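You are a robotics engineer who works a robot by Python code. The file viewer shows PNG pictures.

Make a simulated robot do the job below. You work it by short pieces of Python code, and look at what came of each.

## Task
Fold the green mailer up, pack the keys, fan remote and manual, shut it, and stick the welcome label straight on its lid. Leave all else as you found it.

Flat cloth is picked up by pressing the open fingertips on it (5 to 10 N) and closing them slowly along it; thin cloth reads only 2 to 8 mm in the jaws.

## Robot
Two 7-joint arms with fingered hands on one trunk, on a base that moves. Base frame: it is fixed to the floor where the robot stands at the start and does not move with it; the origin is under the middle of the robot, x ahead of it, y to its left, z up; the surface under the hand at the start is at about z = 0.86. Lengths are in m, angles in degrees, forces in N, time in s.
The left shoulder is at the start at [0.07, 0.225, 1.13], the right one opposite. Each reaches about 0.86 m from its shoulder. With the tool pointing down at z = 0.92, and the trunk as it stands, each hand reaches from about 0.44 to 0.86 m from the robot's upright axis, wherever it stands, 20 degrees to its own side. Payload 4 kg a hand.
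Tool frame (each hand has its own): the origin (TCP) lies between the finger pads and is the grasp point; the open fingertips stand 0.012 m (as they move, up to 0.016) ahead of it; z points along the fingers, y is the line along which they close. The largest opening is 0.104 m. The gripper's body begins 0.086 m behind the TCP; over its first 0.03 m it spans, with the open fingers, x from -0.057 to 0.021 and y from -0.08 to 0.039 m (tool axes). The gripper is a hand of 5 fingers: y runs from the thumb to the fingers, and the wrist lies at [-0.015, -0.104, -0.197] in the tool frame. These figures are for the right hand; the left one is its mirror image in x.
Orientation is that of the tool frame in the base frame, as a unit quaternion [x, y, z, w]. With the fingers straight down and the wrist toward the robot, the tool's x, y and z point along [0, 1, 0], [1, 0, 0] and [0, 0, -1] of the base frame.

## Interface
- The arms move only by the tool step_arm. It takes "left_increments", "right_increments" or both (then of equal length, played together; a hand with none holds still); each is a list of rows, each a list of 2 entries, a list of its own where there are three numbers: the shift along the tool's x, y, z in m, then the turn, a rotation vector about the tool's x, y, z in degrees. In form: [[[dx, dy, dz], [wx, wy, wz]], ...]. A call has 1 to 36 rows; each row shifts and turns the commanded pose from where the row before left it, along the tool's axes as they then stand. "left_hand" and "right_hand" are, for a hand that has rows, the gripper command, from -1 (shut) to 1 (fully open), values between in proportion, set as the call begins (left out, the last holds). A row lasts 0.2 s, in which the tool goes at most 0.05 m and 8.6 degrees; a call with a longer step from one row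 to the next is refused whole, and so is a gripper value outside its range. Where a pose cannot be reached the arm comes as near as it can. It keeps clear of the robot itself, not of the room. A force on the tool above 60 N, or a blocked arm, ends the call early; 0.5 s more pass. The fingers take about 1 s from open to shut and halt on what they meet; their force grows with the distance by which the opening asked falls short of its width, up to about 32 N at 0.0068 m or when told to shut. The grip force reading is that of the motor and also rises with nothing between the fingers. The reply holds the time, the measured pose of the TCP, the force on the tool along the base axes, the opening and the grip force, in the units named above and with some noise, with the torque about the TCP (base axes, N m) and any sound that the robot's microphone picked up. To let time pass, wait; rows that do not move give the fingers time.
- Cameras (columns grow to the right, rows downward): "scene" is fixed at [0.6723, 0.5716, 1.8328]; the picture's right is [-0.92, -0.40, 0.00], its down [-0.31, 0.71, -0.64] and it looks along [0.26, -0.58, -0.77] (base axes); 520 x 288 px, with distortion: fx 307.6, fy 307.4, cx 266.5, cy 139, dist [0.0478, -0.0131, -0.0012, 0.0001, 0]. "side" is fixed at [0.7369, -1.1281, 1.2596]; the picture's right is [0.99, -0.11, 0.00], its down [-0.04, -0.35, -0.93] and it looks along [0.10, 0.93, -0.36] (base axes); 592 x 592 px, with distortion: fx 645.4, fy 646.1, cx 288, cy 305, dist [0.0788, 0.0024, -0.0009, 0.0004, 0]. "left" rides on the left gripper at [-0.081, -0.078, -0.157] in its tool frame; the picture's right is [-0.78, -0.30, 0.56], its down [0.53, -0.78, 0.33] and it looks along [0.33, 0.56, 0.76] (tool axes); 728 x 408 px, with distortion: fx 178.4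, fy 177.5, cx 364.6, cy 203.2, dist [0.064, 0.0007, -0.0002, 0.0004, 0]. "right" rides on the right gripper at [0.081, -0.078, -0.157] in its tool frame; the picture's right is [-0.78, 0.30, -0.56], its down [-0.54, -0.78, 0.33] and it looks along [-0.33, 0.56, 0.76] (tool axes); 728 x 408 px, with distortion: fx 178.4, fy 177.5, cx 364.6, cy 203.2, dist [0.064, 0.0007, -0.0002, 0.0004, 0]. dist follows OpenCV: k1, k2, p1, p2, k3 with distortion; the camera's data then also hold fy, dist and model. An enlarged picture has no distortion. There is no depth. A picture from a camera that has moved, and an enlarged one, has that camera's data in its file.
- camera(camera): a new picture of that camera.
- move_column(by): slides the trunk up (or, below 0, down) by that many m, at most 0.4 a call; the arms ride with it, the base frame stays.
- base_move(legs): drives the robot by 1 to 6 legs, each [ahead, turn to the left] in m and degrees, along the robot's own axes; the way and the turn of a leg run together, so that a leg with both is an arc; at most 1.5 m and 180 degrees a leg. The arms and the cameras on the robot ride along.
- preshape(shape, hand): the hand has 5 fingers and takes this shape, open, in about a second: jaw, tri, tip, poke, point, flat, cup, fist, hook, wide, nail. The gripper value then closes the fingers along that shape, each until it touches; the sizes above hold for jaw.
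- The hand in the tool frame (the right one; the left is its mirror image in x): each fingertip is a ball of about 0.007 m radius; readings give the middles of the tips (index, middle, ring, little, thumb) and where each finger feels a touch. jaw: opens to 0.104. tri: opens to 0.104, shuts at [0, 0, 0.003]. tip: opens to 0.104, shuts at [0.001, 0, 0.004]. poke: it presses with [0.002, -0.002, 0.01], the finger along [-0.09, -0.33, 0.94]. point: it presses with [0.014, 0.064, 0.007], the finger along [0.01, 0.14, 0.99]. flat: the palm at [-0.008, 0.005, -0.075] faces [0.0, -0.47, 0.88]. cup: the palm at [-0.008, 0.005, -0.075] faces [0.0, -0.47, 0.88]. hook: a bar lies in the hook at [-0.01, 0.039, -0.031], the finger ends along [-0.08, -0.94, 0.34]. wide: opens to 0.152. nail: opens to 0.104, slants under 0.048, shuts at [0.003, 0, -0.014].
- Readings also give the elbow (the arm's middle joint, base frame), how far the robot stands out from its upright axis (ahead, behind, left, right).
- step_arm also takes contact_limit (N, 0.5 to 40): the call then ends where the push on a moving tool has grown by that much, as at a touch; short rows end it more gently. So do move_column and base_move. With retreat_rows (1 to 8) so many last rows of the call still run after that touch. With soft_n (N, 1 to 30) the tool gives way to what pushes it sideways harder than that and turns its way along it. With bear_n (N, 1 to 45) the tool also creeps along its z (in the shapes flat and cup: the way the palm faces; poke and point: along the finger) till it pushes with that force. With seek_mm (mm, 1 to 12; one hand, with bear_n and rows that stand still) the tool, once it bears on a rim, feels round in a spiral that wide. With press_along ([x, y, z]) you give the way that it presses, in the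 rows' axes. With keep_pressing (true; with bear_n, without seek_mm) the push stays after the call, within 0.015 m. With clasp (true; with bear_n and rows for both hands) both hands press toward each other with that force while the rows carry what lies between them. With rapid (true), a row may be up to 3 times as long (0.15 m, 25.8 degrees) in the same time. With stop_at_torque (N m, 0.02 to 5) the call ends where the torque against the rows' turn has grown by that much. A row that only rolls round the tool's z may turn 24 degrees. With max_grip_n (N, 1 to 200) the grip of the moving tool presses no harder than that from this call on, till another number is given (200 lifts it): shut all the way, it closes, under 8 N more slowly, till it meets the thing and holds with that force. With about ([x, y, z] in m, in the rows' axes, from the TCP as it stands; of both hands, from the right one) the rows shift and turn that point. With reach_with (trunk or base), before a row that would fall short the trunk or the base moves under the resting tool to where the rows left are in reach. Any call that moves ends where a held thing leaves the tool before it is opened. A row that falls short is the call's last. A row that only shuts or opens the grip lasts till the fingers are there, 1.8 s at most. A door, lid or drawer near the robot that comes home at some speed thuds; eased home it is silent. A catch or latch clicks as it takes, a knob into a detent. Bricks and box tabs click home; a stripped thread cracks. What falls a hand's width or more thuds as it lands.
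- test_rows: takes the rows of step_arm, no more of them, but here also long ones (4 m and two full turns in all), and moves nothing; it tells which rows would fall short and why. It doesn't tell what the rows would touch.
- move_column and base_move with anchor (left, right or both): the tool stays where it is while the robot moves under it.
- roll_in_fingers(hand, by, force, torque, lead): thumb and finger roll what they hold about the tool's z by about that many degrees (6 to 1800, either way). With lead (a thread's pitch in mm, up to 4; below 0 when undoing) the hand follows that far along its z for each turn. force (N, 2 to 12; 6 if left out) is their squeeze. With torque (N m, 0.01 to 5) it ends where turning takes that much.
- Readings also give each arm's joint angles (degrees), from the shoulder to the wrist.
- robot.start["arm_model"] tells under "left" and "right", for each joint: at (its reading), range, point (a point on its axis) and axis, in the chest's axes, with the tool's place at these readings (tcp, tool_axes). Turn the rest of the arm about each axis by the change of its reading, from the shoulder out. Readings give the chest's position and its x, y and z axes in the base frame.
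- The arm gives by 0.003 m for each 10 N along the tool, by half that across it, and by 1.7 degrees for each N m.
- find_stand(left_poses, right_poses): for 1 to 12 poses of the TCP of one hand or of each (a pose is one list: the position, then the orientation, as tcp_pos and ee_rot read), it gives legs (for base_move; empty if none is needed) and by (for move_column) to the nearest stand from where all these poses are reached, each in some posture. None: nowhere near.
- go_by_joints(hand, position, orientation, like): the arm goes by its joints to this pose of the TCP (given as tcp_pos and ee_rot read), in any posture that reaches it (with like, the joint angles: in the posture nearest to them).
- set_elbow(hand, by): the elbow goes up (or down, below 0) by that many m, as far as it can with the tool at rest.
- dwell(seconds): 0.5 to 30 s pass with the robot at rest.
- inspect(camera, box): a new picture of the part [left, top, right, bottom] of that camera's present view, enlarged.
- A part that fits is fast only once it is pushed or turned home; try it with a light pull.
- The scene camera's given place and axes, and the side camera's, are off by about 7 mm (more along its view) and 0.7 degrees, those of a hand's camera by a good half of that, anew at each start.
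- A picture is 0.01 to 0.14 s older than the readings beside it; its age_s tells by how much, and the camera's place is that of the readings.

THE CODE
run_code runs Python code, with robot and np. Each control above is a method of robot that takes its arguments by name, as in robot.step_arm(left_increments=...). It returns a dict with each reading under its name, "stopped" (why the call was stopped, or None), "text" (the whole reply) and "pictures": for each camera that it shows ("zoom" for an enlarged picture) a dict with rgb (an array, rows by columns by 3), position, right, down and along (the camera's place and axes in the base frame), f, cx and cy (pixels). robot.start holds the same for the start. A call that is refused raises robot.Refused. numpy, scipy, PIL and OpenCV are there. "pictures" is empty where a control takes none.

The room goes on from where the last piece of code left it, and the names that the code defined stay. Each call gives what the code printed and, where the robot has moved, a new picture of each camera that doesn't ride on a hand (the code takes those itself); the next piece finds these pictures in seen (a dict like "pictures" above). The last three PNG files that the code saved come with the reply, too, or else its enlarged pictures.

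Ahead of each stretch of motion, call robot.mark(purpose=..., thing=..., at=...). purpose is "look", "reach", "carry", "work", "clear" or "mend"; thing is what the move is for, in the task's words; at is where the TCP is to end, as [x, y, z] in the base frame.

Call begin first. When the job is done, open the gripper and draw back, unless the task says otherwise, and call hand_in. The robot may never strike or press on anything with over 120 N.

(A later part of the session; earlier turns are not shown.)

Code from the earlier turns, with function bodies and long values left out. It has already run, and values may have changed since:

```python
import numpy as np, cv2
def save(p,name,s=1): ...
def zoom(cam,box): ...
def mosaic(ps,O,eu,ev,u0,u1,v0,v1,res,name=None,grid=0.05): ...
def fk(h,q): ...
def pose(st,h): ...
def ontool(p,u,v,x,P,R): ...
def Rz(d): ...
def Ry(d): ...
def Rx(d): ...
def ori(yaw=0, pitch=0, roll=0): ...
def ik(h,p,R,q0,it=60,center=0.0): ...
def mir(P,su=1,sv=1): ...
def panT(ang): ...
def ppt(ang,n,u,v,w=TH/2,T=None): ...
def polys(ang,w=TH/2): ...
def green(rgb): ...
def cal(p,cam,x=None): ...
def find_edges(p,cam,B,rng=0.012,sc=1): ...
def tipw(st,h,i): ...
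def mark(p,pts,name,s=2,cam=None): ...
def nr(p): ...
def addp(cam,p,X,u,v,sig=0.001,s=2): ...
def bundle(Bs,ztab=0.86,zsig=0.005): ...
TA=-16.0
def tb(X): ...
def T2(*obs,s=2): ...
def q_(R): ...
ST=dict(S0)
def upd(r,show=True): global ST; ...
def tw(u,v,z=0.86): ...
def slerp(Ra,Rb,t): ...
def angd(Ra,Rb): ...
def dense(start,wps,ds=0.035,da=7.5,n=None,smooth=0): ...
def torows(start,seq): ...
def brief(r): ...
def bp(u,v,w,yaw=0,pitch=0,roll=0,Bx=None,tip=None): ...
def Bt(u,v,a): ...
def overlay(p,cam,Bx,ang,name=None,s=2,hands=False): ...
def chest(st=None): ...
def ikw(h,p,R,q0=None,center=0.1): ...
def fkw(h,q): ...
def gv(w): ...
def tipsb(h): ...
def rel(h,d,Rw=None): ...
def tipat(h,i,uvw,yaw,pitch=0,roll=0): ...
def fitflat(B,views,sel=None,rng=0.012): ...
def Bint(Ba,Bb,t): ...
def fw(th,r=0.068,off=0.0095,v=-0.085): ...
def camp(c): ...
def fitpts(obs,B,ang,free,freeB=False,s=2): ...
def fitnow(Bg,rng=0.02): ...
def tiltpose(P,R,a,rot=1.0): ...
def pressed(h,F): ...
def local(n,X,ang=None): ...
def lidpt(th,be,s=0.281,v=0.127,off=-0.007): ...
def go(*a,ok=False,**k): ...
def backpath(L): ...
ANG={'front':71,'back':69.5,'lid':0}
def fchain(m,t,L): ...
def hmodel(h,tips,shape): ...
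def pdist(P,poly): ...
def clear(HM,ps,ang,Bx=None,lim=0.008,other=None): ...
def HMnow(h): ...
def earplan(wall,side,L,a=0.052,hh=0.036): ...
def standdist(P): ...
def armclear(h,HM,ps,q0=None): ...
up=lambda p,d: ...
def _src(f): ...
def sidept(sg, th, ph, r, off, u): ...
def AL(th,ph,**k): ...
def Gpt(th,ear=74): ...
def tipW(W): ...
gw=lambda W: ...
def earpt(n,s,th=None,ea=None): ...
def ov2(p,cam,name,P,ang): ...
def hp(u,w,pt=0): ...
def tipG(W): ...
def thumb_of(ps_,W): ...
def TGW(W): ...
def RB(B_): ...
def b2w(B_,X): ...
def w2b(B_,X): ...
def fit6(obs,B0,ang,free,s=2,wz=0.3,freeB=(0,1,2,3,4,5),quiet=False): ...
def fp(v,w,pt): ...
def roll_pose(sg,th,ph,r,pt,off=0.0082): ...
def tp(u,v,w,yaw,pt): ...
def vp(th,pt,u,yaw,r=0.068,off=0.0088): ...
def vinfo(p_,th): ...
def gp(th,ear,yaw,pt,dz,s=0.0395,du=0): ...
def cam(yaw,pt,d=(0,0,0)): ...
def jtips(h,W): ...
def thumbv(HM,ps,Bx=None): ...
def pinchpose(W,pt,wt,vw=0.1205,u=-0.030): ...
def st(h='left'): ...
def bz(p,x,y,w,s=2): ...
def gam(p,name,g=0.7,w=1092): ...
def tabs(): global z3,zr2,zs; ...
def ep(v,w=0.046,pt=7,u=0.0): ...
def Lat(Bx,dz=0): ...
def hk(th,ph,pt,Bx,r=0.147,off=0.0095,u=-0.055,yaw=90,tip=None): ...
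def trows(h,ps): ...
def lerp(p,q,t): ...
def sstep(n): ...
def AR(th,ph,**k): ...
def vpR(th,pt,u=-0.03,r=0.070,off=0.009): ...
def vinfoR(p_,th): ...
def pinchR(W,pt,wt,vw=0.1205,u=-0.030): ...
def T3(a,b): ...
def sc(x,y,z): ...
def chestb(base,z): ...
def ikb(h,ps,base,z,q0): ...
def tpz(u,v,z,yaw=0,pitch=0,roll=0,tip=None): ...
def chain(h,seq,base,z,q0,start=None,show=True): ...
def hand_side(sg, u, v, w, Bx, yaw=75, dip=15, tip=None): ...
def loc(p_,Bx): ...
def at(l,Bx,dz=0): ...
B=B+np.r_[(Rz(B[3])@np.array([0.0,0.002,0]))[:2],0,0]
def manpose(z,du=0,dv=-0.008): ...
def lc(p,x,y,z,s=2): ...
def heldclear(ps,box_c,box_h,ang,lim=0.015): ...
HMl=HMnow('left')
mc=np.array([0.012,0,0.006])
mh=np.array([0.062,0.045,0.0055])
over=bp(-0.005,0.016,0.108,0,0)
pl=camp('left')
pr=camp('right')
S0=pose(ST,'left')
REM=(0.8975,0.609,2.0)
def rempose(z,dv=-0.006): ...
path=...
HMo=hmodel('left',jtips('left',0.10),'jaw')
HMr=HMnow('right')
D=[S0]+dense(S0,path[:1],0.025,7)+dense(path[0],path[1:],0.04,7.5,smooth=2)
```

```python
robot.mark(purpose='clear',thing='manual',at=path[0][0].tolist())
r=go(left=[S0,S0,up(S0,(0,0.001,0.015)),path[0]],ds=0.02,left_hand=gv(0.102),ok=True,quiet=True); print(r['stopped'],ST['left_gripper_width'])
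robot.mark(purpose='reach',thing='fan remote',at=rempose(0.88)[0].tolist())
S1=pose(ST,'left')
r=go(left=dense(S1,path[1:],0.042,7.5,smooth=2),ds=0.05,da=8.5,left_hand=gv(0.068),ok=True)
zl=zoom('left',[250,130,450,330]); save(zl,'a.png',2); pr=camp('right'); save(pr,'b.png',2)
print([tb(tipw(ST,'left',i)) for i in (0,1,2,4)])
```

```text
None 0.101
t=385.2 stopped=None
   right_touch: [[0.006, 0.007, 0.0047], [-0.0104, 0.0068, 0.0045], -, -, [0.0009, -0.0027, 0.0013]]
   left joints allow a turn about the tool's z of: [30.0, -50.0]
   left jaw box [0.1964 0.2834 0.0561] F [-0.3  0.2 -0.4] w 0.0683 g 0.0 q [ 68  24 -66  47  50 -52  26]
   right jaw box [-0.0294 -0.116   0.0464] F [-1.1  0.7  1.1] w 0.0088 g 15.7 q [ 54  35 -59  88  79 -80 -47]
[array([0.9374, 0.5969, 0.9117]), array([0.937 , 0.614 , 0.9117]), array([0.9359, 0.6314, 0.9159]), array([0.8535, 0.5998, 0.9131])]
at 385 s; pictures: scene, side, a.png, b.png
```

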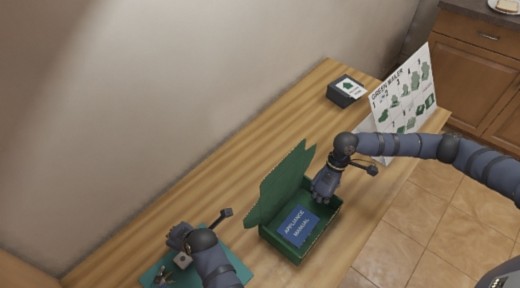

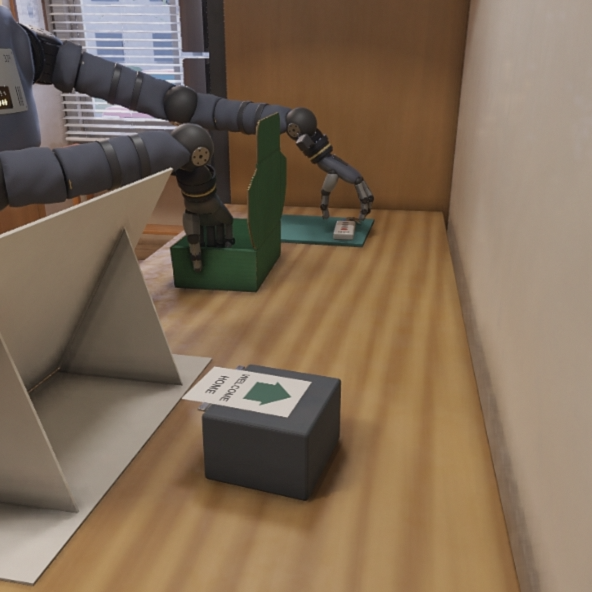

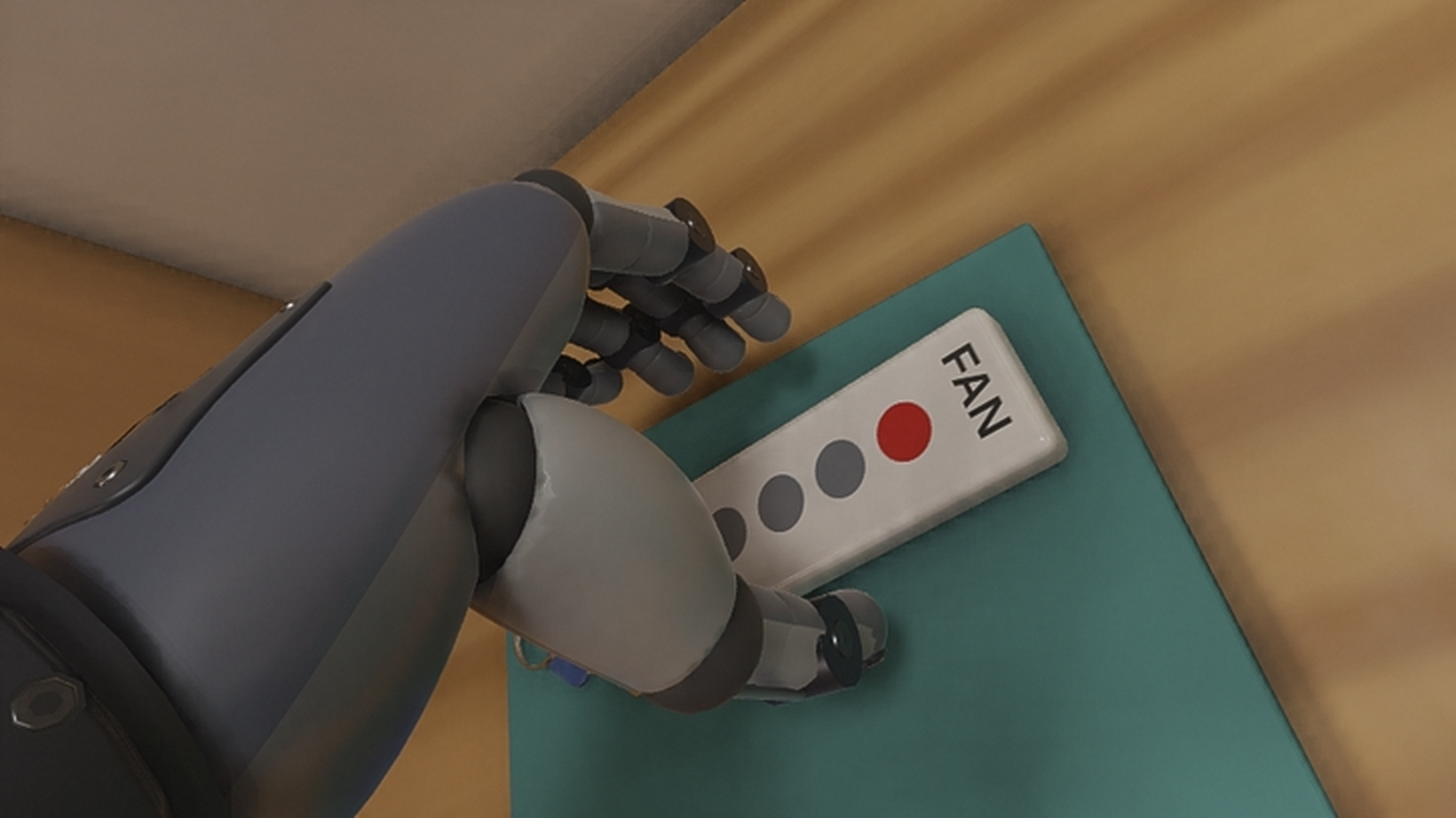

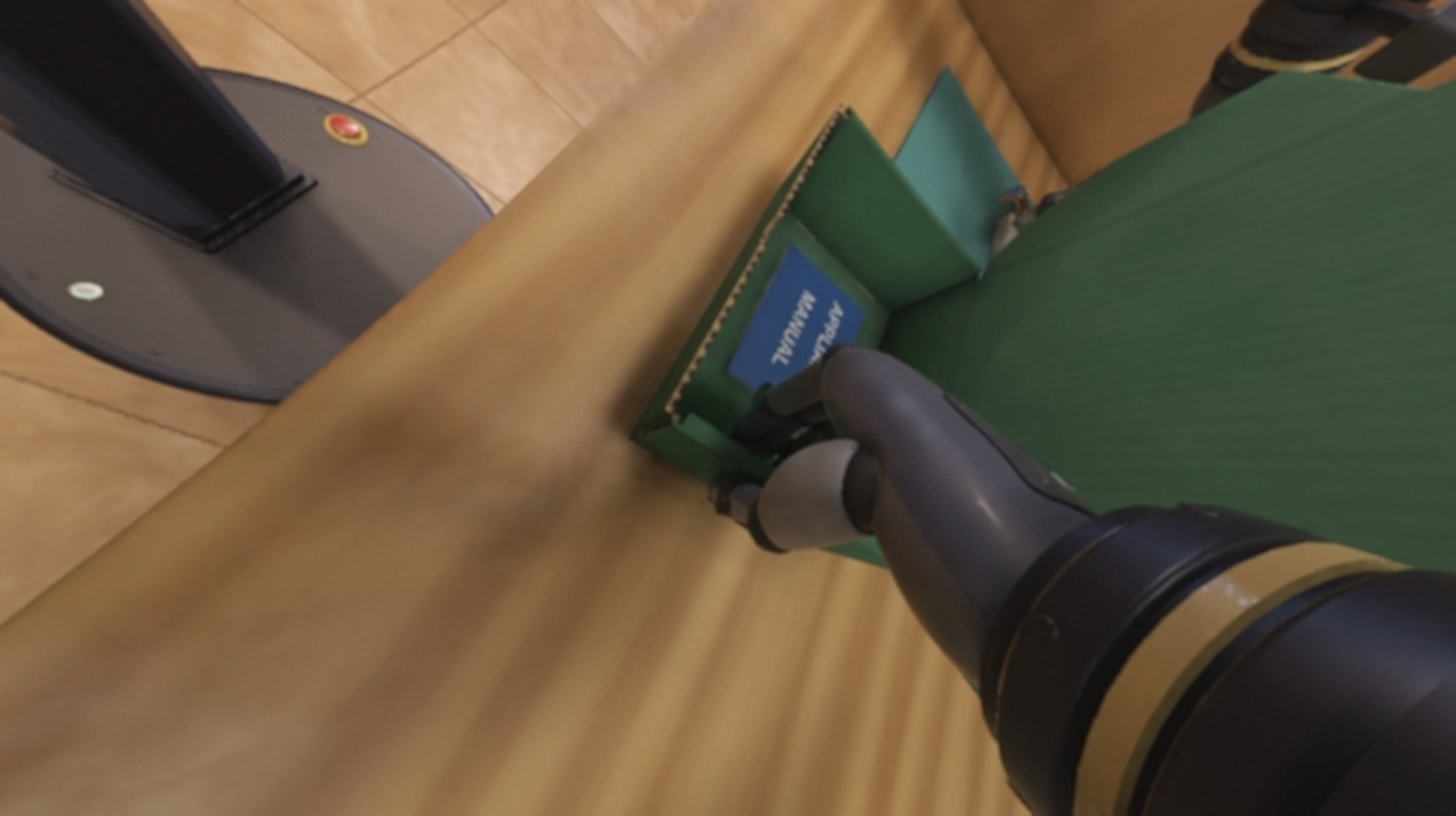

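```python
print(lc(zl,904,431,0.886),lc(zl,781,502,0.886))
S0=pose(ST,'left'); g=(S0[0]+Rz(TA)@np.array([0.0025,0.002,-0.0338]),S0[1])
r=go(left=[up(g,(0,0,0.012)),g],ds=0.022,quiet=True); print(ST['left_wrist_force'],[tb(tipw(ST,'left',i)) for i in (0,1,4)])
r=robot.step_arm(left_increments=[[[0,0,0],[0,0,0]]]*3,left_hand=-1,max_grip_n=11); upd(r,False); brief(r); print([tb(tipw(ST,'left',i)) for i in (0,1,2,4)])
S0=pose(ST,'left'); zg=S0[0][2]-0.8685
HMl=HMnow('left')
over=bp(-0.003,0.046,0.115,-90,0); put=bp(-0.002,0.046,0.0135+zg,-90,0)
path=[up(S0,(0,0,0.014)),tpz(0.885,0.64,0.925,0),tpz(0.78,0.645,0.965,-25),tpz(0.70,0.57,0.98,-60),tpz(0.69,0.45,0.982,-85),over,up(put,(0,0,0.012))]
D=dense(S0,path[:1],0.008,7)+dense(path[0],path[1:6],0.038,7.5,smooth=2)+dense(over,path[6:],0.025,7)
for p_ in D+[put]: print(tb(p_[0]),clear(HMl,p_,ANG,lim=0.015,other=(HMr,pose(ST,'right'))),'|',heldclear(p_,np.array([0.004,0,0.004]),np.array([0.059,0.023,0.009]),ANG))
print(len(D))
```

```text
[0.897  0.5803 0.886 ] [0.8956 0.6233 0.886 ]
[-0.6, -0.2, 1.7] [array([0.9403, 0.5979, 0.8765]), array([0.94  , 0.615 , 0.8766]), array([0.8564, 0.6008, 0.8778])]
t=387.3 stopped=None
   left_mean force: [-0.28, 0.02, 2.51]
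   left_touch: [-, -, -, -, [-0.0033, -0.0405, 0.0121]]
   right_mean force: [0.4, 0.45, 0.41]
   right_touch: [[0.0061, 0.0068, 0.0054], [-0.0105, 0.0071, 0.0046], -, -, [0.0009, -0.003, 0.0005]]
   left joints allow a turn about the tool's z of: [20.0, -50.0]
   left jaw box [0.1984 0.2845 0.0205] F [-1.1  0.4  3.4] w 0.0481 g 0.1 q [ 66  22 -65  40  50 -47  23]
   right jaw box [-0.0296 -0.1163  0.0465] F [0.2 1.  1.1] w 0.0087 g 15.9 q [ 54  35 -59  88  79 -80 -47]
[array([0.9258, 0.5981, 0.8761]), array([0.9269, 0.6143, 0.8764]), array([0.9244, 0.6317, 0.8804]), array([0.8641, 0.6024, 0.8779])]
[0.8985 0.603  0.8875]  | held-table:14
[0.8985 0.603  0.8945]  | 
[0.8847 0.6265 0.9157]  | 
[0.8621 0.6389 0.9322]  | 
[0.8325 0.6425 0.945 ]  | 
[0.8024 0.6426 0.9562]  | 
[0.7769 0.6369 0.9645]  | 
[0.7575 0.6239 0.9692]  | 
[0.7405 0.608  0.9724]  | 
[0.7235 0.592  0.9756]  | 
[0.7086 0.573  0.9784]  | 
[0.6995 0.546  0.9801]  | 
[0.6952 0.5121 0.981 ]  | 
[0.6926 0.4763 0.9813]  | 
[0.6918 0.4399 0.9805]  | 
[0.6935 0.4027 0.9781]  | 
[0.6962 0.3652 0.975 ]  | 
[0.6965 0.3652 0.9556]  | 
[0.6967 0.3652 0.9363]  | 
[0.697  0.3652 0.9169]  | held-back:15
[0.6972 0.3652 0.8975]  | held-back:15
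[0.6972 0.3652 0.8855] index3-floor:11 middle3-floor:11 thumb3-floor:12 index3-table:14 middle3-table:15 thumb3-table:15 | held-floor:9 held-table:13 held-back:14
21
at 387 s; pictures: scene, side
```

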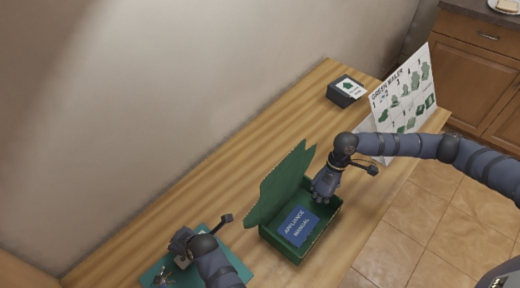

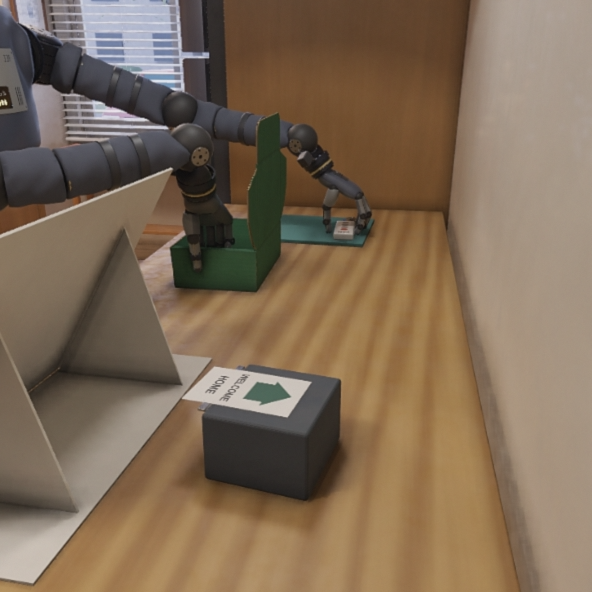

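```python
r=go(left=[rel('left',(0,0,0.003))],left_hand=-1,max_grip_n=11,still=2,ok=True); print([tb(tipw(ST,'left',i)) for i in (0,1,2,4)])
```

```text
t=388.4 stopped=None
   left_mean force: [-0.1, 0.32, -0.28]
   left_touch: [[-0.0059, 0.0176, 0.0042], [0.0109, 0.0173, 0.0043], [0.0279, 0.0173, 0.0006], -, [-0.0002, -0.0274, 0.0029]]
   right_mean force: [-0.2, 0.47, 0.81]
   right_touch: [[0.0063, 0.0073, 0.0057], [-0.0104, 0.0072, 0.005], -, -, [0.0007, -0.0029, 0.0011]]
   left joints allow a turn about the tool's z of: [20.0, -50.0]
   left jaw box [0.1991 0.2846 0.0221] F [ 0.3 -0.8 -0.3] w 0.0363 g 11.3 q [ 66  22 -65  41  50 -48  23]
   right jaw box [-0.0294 -0.1163  0.0465] F [-0.4 -0.4 -0.4] w 0.0088 g 16.5 q [ 54  35 -59  88  79 -80 -47]
[array([0.9215, 0.5978, 0.8789]), array([0.9213, 0.6143, 0.8773]), array([0.9214, 0.6324, 0.8817]), array([0.8667, 0.6019, 0.8789])]
at 388 s; pictures: scene, side
```

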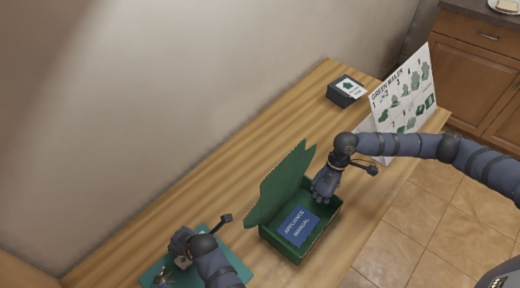

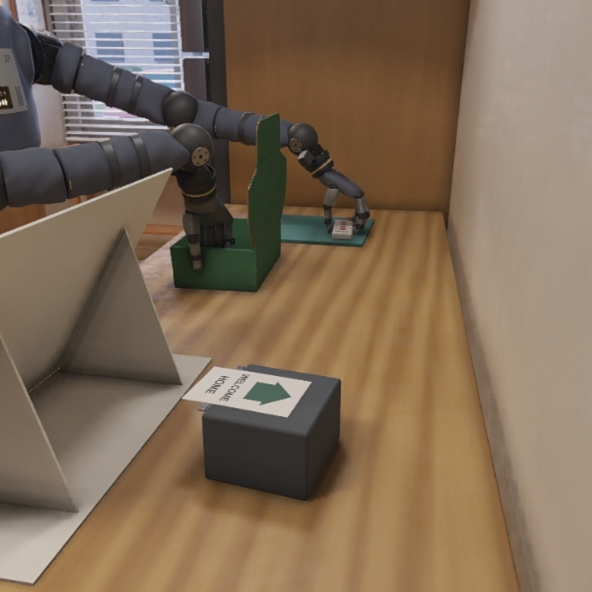

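```python
S0=pose(ST,'left'); zg=S0[0][2]-0.8685
over=bp(-0.004,0.042,0.115,-90,0); put=bp(-0.002,0.042,0.0135+zg,-90,0)
path=[up(S0,(0,0,0.014)),tpz(0.885,0.64,0.925,0),tpz(0.78,0.645,0.965,-25),tpz(0.70,0.57,0.98,-60),tpz(0.69,0.45,0.982,-85),over,up(put,(0,0,0.014))]
D=dense(S0,path[:1],0.008,7)+dense(path[0],path[1:6],0.038,7.5,smooth=2)+dense(over,path[6:],0.025,7)
robot.mark(purpose='carry',thing='fan remote',at=put[0].tolist())
r=go(left=D,ds=0.05,da=8.5); print(tipsb('left'))
pl=camp('left'); pr=camp('right'); overlay(pl,'left',B,ANG,'a.png'); save(pr,'b.png',2)
```

```text
t=393.1 stopped=None
   left_touch: [[-0.006, 0.0172, 0.0041], [0.0112, 0.0164, 0.0045], [0.0284, 0.0168, -0.0002], -, [0.0003, -0.0288, 0.0028]]
   right_touch: [[0.0059, 0.008, 0.0043], [-0.0114, 0.0074, 0.0051], -, -, [0.0002, -0.0025, 0.0004]]
   left joints allow a turn about the tool's z of: [70.0, -220.0]
   left jaw box [-0.0034  0.041   0.0425] F [-0.7  0.4 -1. ] w 0.0354 g 10.2 q [ 60  22 -68  73  89 -66 -51]
   right jaw box [-0.0293 -0.1163  0.0462] F [-0.4  0.3 -1.2] w 0.0096 g 16.0 q [ 54  35 -59  88  79 -80 -47]
[[-0.0094  0.0189  0.0395]
 [ 0.0082  0.0188  0.0394]
 [ 0.0252  0.0179  0.0422]
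 [ 0.0391  0.0236  0.0547]
 [-0.0035  0.0735  0.039 ]]
at 393 s; pictures: scene, side, a.png, b.png
```

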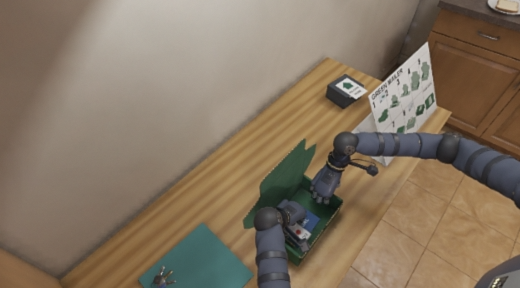

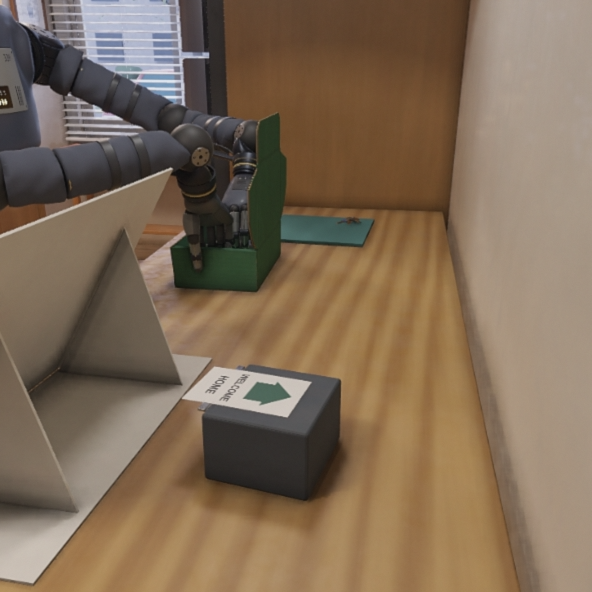

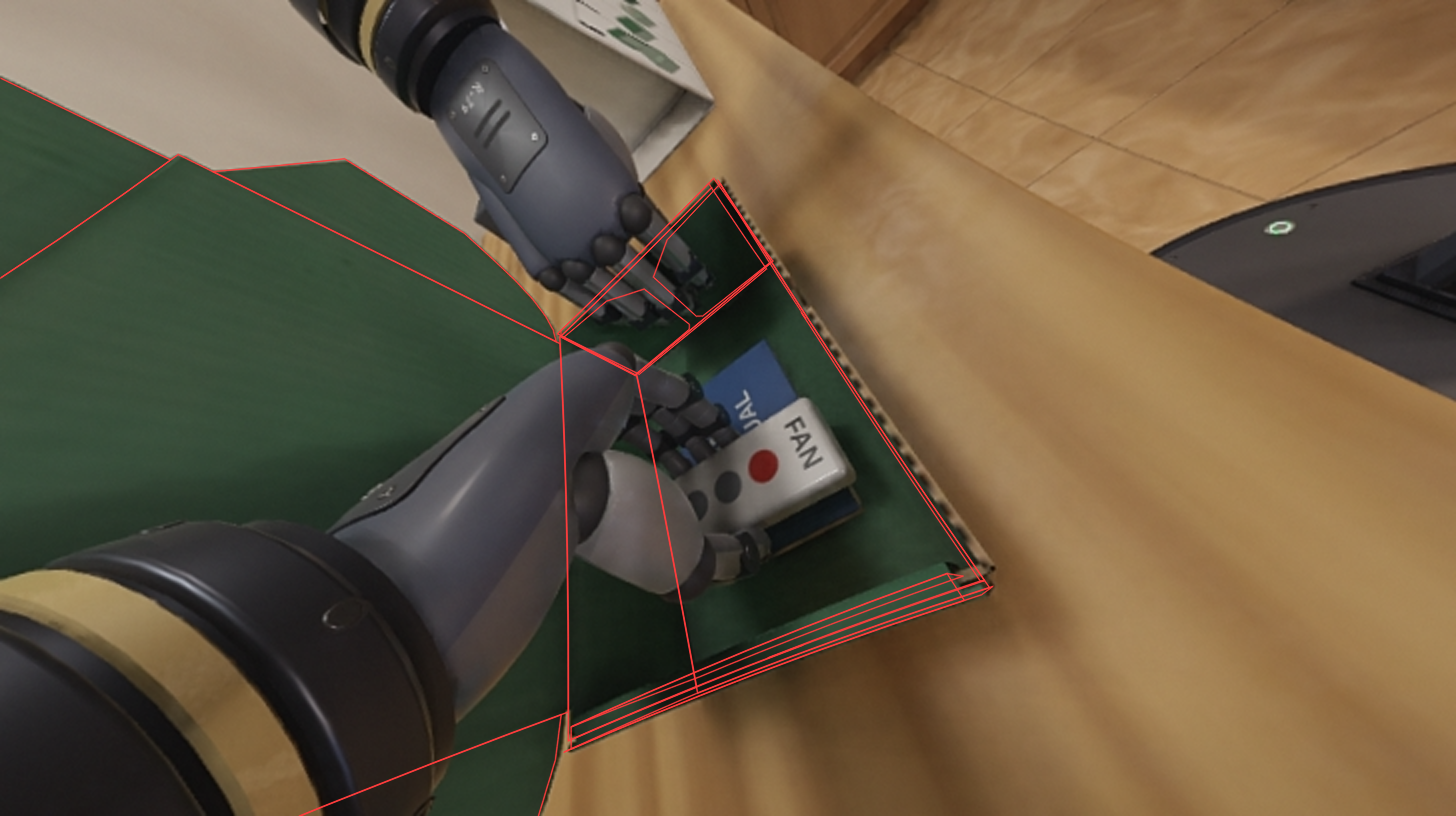

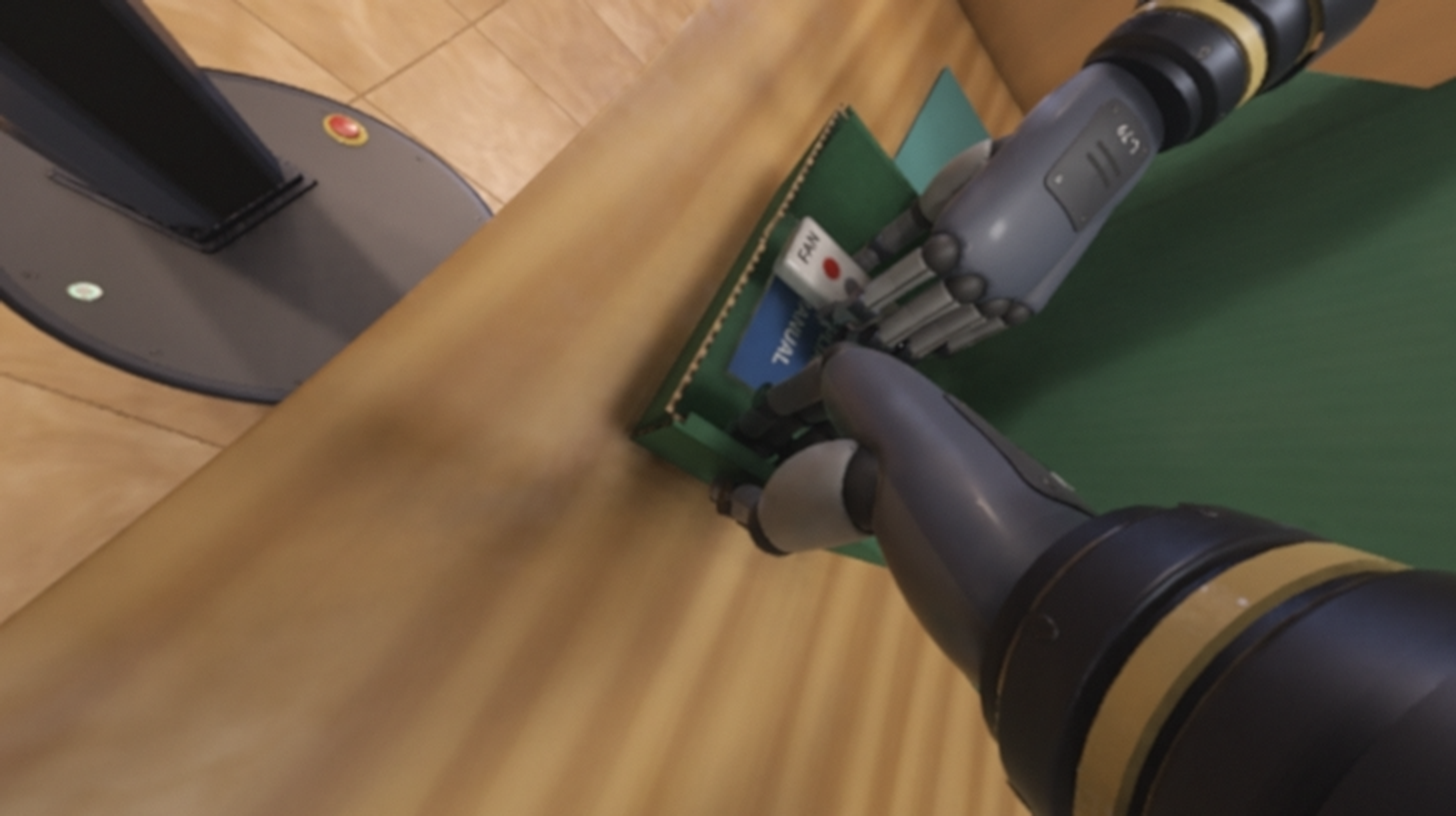

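```python
r=go(left=[rel('left',(0.002,0,-0.009)),rel('left',(0.0025,0,-0.019))],ds=0.006,contact_limit=2.5); print(tipsb('left'))
zk=zoom('scene',[140,258,190,288]); zs2=zoom('side',[328,205,372,240])
gam(zk,'a.png',0.8,1300); gam(zs2,'b.png',0.7,1184)
```

```text
t=394.7 stopped=stopped in row 4 (left hand): the force on the tool changed by as much as was asked; the commanded pose now lies on the row's line, as far along as the tool got
   left_touch: [[-0.0055, 0.0168, 0.0037], [0.0105, 0.0168, 0.0034], [0.0281, 0.0168, 0.0001], -, [-0.0002, -0.0278, 0.003]]
   right_touch: [[0.0064, 0.0082, 0.0046], [-0.0113, 0.0082, 0.0053], -, -, [-0.0001, -0.0028, 0.0002]]
   left joints allow a turn about the tool's z of: [60.0, -150.0]
   stopped in row 4 (left hand): the force on the tool changed by as much as was asked; the commanded pose now lies on the row's line, as far along as the tool got
   left jaw box [0.0007 0.0412 0.0249] F [-0.7 -0.4  0.9] w 0.0354 g 10.6 q [ 59  21 -68  71  89 -65 -53]
   right jaw box [-0.0294 -0.1164  0.0462] F [ 0.3 -0.   0.1] w 0.0096 g 16.0 q [ 54  35 -59  88  79 -80 -47]
[[-0.0047  0.0194  0.0215]
 [ 0.0122  0.019   0.0218]
 [ 0.0284  0.0196  0.0246]
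 [ 0.0431  0.0238  0.0371]
 [ 0.0005  0.0736  0.0214]]
at 395 s; pictures: scene, side, a.png, b.png
```

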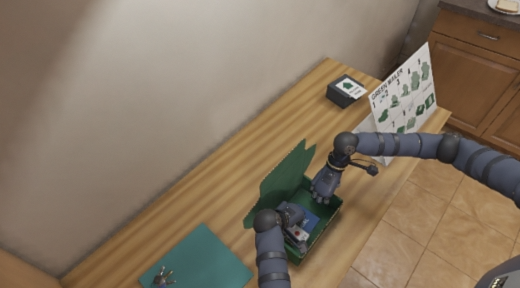

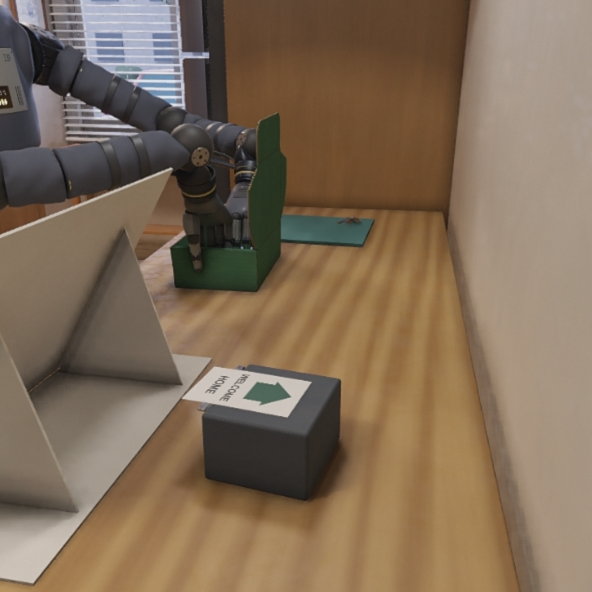

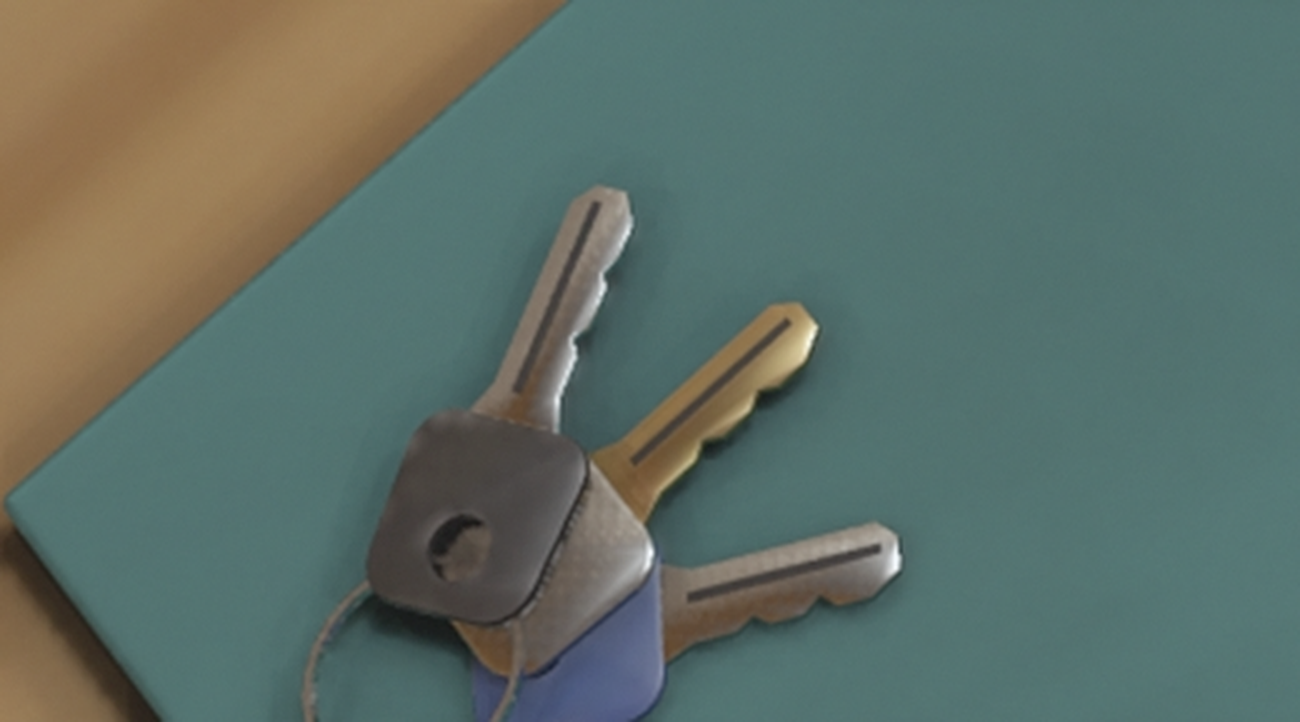

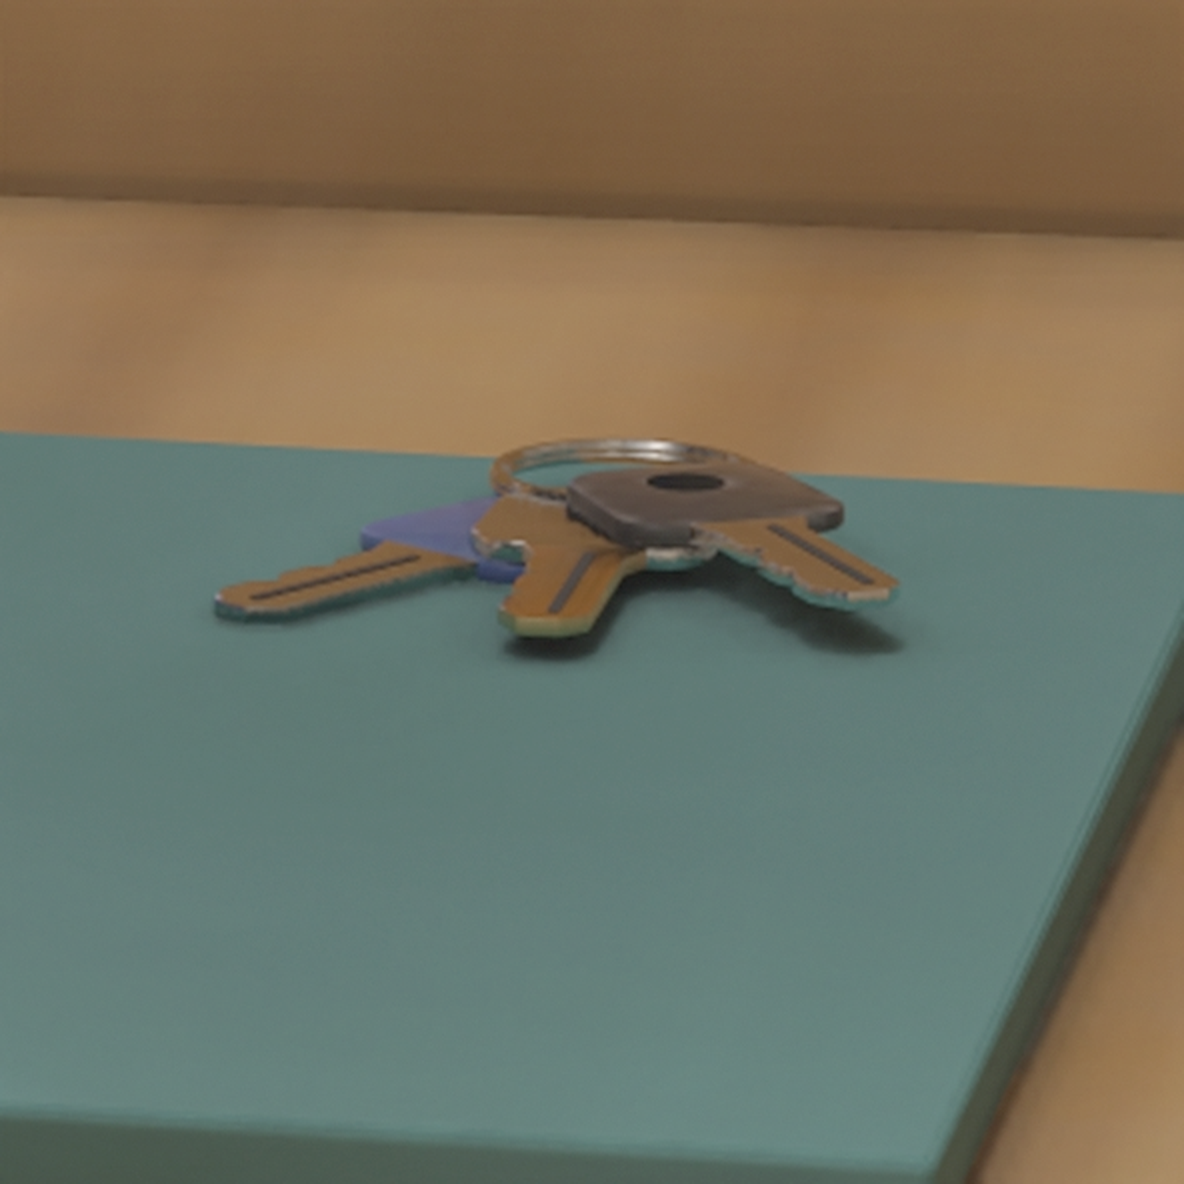

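```python
S0=pose(ST,'left')
robot.mark(purpose='clear',thing='fan remote',at=up(S0,(0,0,0.05))[0].tolist())
r=go(left=[S0,up(S0,(0,0,0.012)),up(S0,(-0.002,0.002,0.05))],ds=0.02,left_hand=gv(0.066),ok=True,quiet=True); print(r['stopped'],ST['left_gripper_width'])
S1=pose(ST,'left')
path=[bp(-0.008,0.06,0.115,-88,0),tpz(0.695,0.48,0.98,-75),tpz(0.74,0.62,0.97,-40),tpz(0.82,0.72,0.945,-10),tpz(0.888,0.757,0.915,0)]
D=dense(S1,path,0.042,7.5,smooth=2); HMl=HMnow('left')
for p_ in D:
    c=clear(HMl,p_,ANG,lim=0.015,other=(HMr,pose(ST,'right')))
    if c: print(tb(p_[0]),c)
robot.mark(purpose='reach',thing='keys',at=tpz(0.90,0.747,0.881)[0].tolist())
r=go(left=D,ds=0.05,da=8.5,ok=True)
zl=zoom('left',[320,170,430,270]); gam(zl,'a.png',0.75,1456); pr=camp('right'); save(pr,'b.png',2)
print([tb(tipw(ST,'left',i)) for i in (0,1,2,4)])
```

```text
None 0.0668
[0.6933 0.3827 0.9625] thumb3-spL:13 thumb3-inL:14
[0.7069 0.5169 0.9774] little2-duL:6 little3-duL:6 little1-duL:8
t=400.4 stopped=None
   right_touch: [[0.0057, 0.0085, 0.0054], [-0.0117, 0.0084, 0.005], -, -, [0.0001, -0.0031, 0.0008]]
   left joints allow a turn about the tool's z of: [0.0, -50.0]
   left jaw box [0.1908 0.4389 0.06  ] F [-0.5 -0.   0.2] w 0.0668 g 0.2 q [ 70  29 -58  26  69 -47 -10]
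   right jaw box [-0.0292 -0.1164  0.0465] F [-0.6 -0.4 -0.2] w 0.0092 g 16.3 q [ 54  35 -59  88  79 -79 -47]
[array([0.9318, 0.7517, 0.9171]), array([0.9315, 0.7682, 0.916 ]), array([0.9321, 0.7851, 0.9204]), array([0.8505, 0.7575, 0.9162])]
at 400 s; pictures: scene, side, a.png, b.png
```

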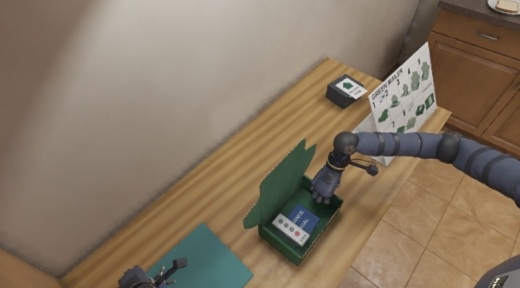

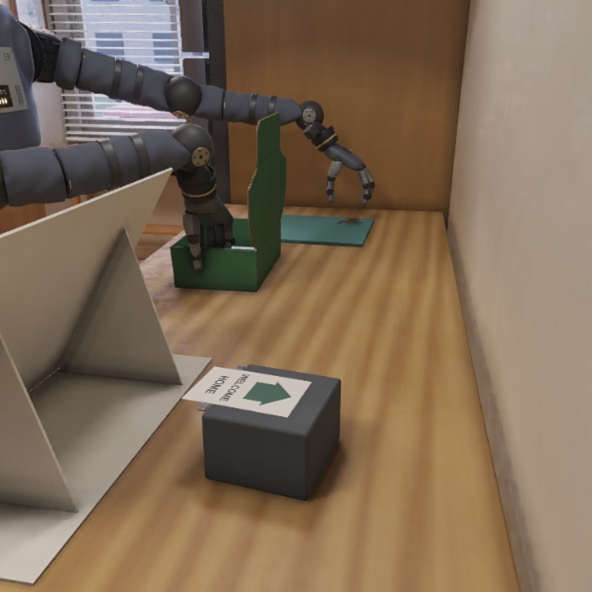

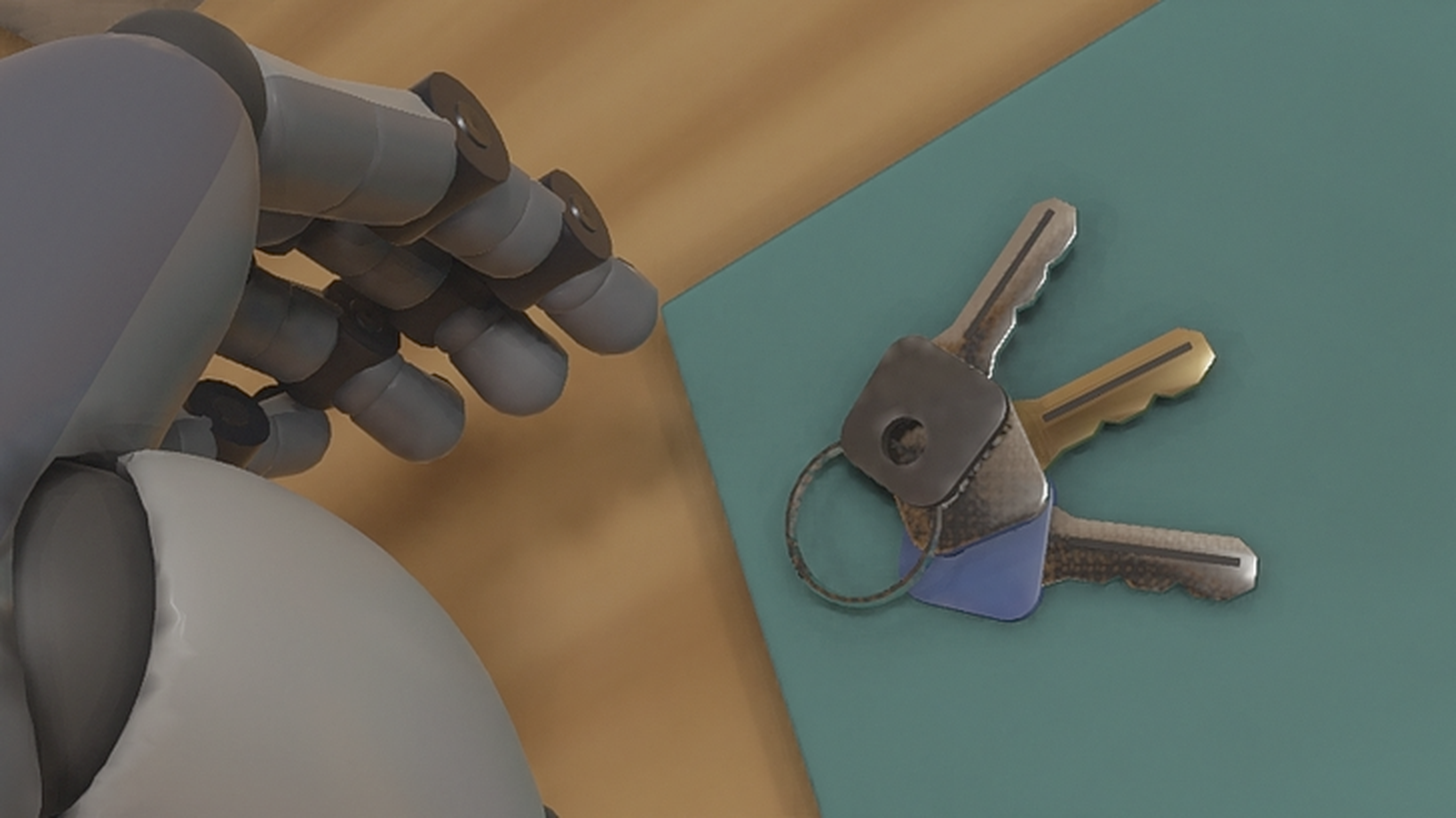

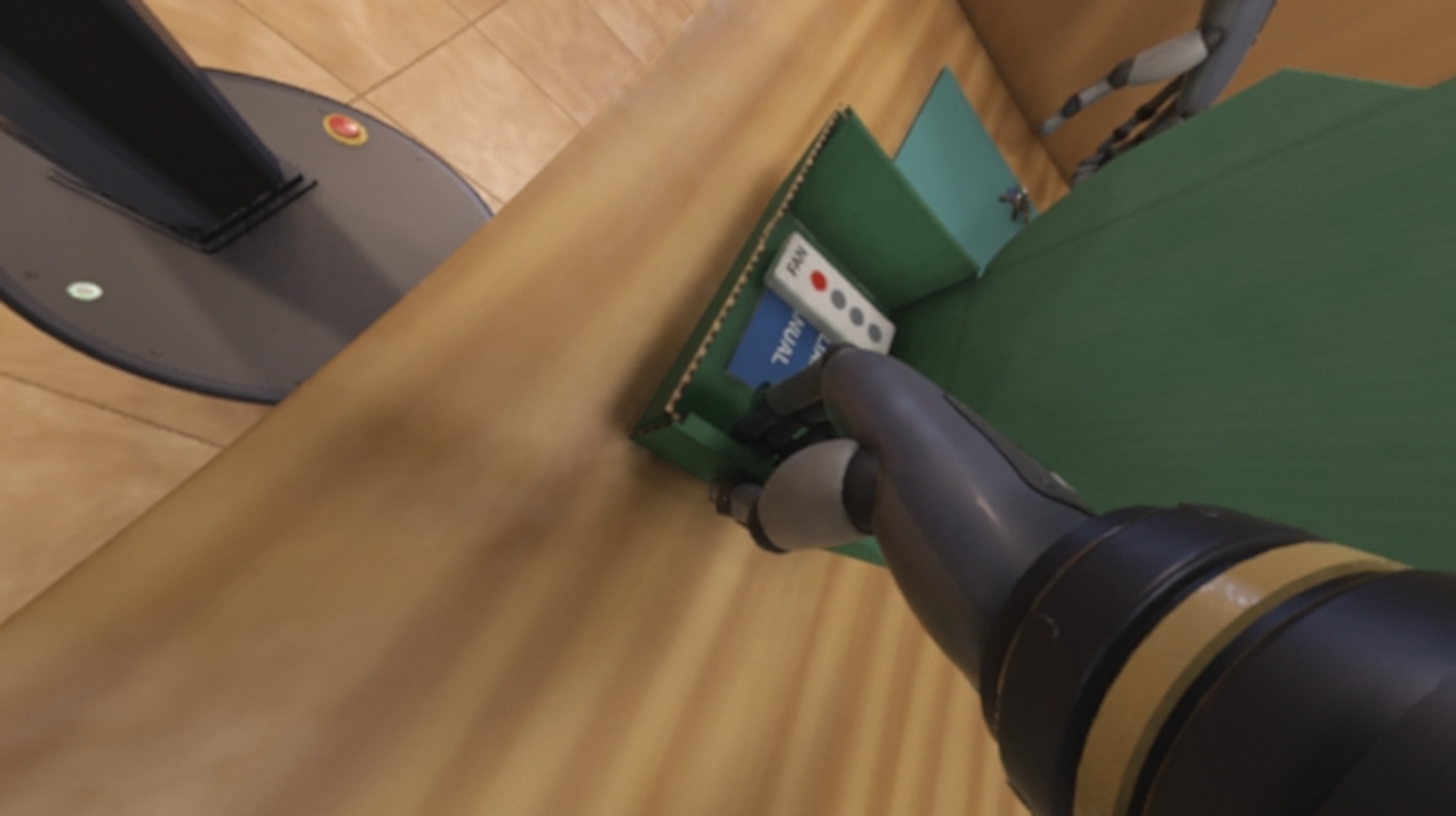

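```python
st('left'); st('right')
print(ST.keys())
```

```text
   W 0.0668 g 0.2 fing [0.2311 0.4415 0.0565] thumb [0.1499 0.4388 0.0562] tips y [ 0.0404  0.04    0.0404  0.0426 -0.0409]
   W 0.0092 g 16.3 fing [-0.0263 -0.1049  0.04  ] thumb [-0.0294 -0.125   0.0464] tips y [ 0.0122  0.013   0.0129  0.0104 -0.0084]
dict_keys(['stopped', 'text', 'time_s', 'left_tcp_pos', 'left_ee_rot', 'left_wrist_force', 'left_moment', 'left_gripper_width', 'left_grasp_force', 'left_shape', 'left_fingertips', 'left_joint angles', 'left_elbow', 'right_tcp_pos', 'right_ee_rot', 'right_wrist_force', 'right_moment', 'right_gripper_width', 'right_grasp_force', 'right_shape', 'right_fingertips', 'right_joint angles', 'right_elbow', 'trunk travel left (down, up)', 'robot x, y, heading', 'stands out', 'chest position', 'chest axes', 'pictures', 'arm_model', "left joints allow a turn about the tool's z of", 'left_touch', 'stopped in row 5 (left hand)', 'left_mean force', 'right_mean force', 'left_still pressing with', 'stopped in row 3 (left hand)', "right joints allow a turn about the tool's z of", 'stopped in row 5 (right hand)', 'right_touch', 'left hand out of reach, approached as far as the arm can', 'right_still pressing with', 'stopped in row 3 (right hand)', 'stopped in row 9 (left hand)', 'stopped in row 1 (left hand)', 'heard', 'stopped in row 6 (right hand)', 'stopped in row 2 (right hand)', 'stopped in row 4 (left hand)'])
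at 400 s; pictures: none, as the robot has not moved
```

```python
zl=zoom('left',[250,130,450,330]); gam(zl,'a.png',0.8,1000)
print(np.asarray(zl['rgb']).shape)
p=robot.camera(camera='scene')['pictures']['scene']; gam(p,'b.png',0.8,1300)
print(tb(pose(ST,'left')[0]), np.array([tb(tipw(ST,'left',i)) for i in range(5)]).round(4))
print(np.array(ST['left_fingertips']))
```

```text
(409, 728, 3)
[0.8914 0.7575 0.92  ] [[0.9318 0.7517 0.9171]
 [0.9315 0.7682 0.916 ]
 [0.9321 0.7851 0.9204]
 [0.9344 0.7996 0.9321]
 [0.8505 0.7575 0.9162]]
[[-0.0055  0.0404  0.0028]
 [ 0.011   0.04    0.0039]
 [ 0.0279  0.0404 -0.0005]
 [ 0.0424  0.0426 -0.0122]
 [-0.0003 -0.0409  0.0039]]
at 400 s; pictures: a.png, b.png
```

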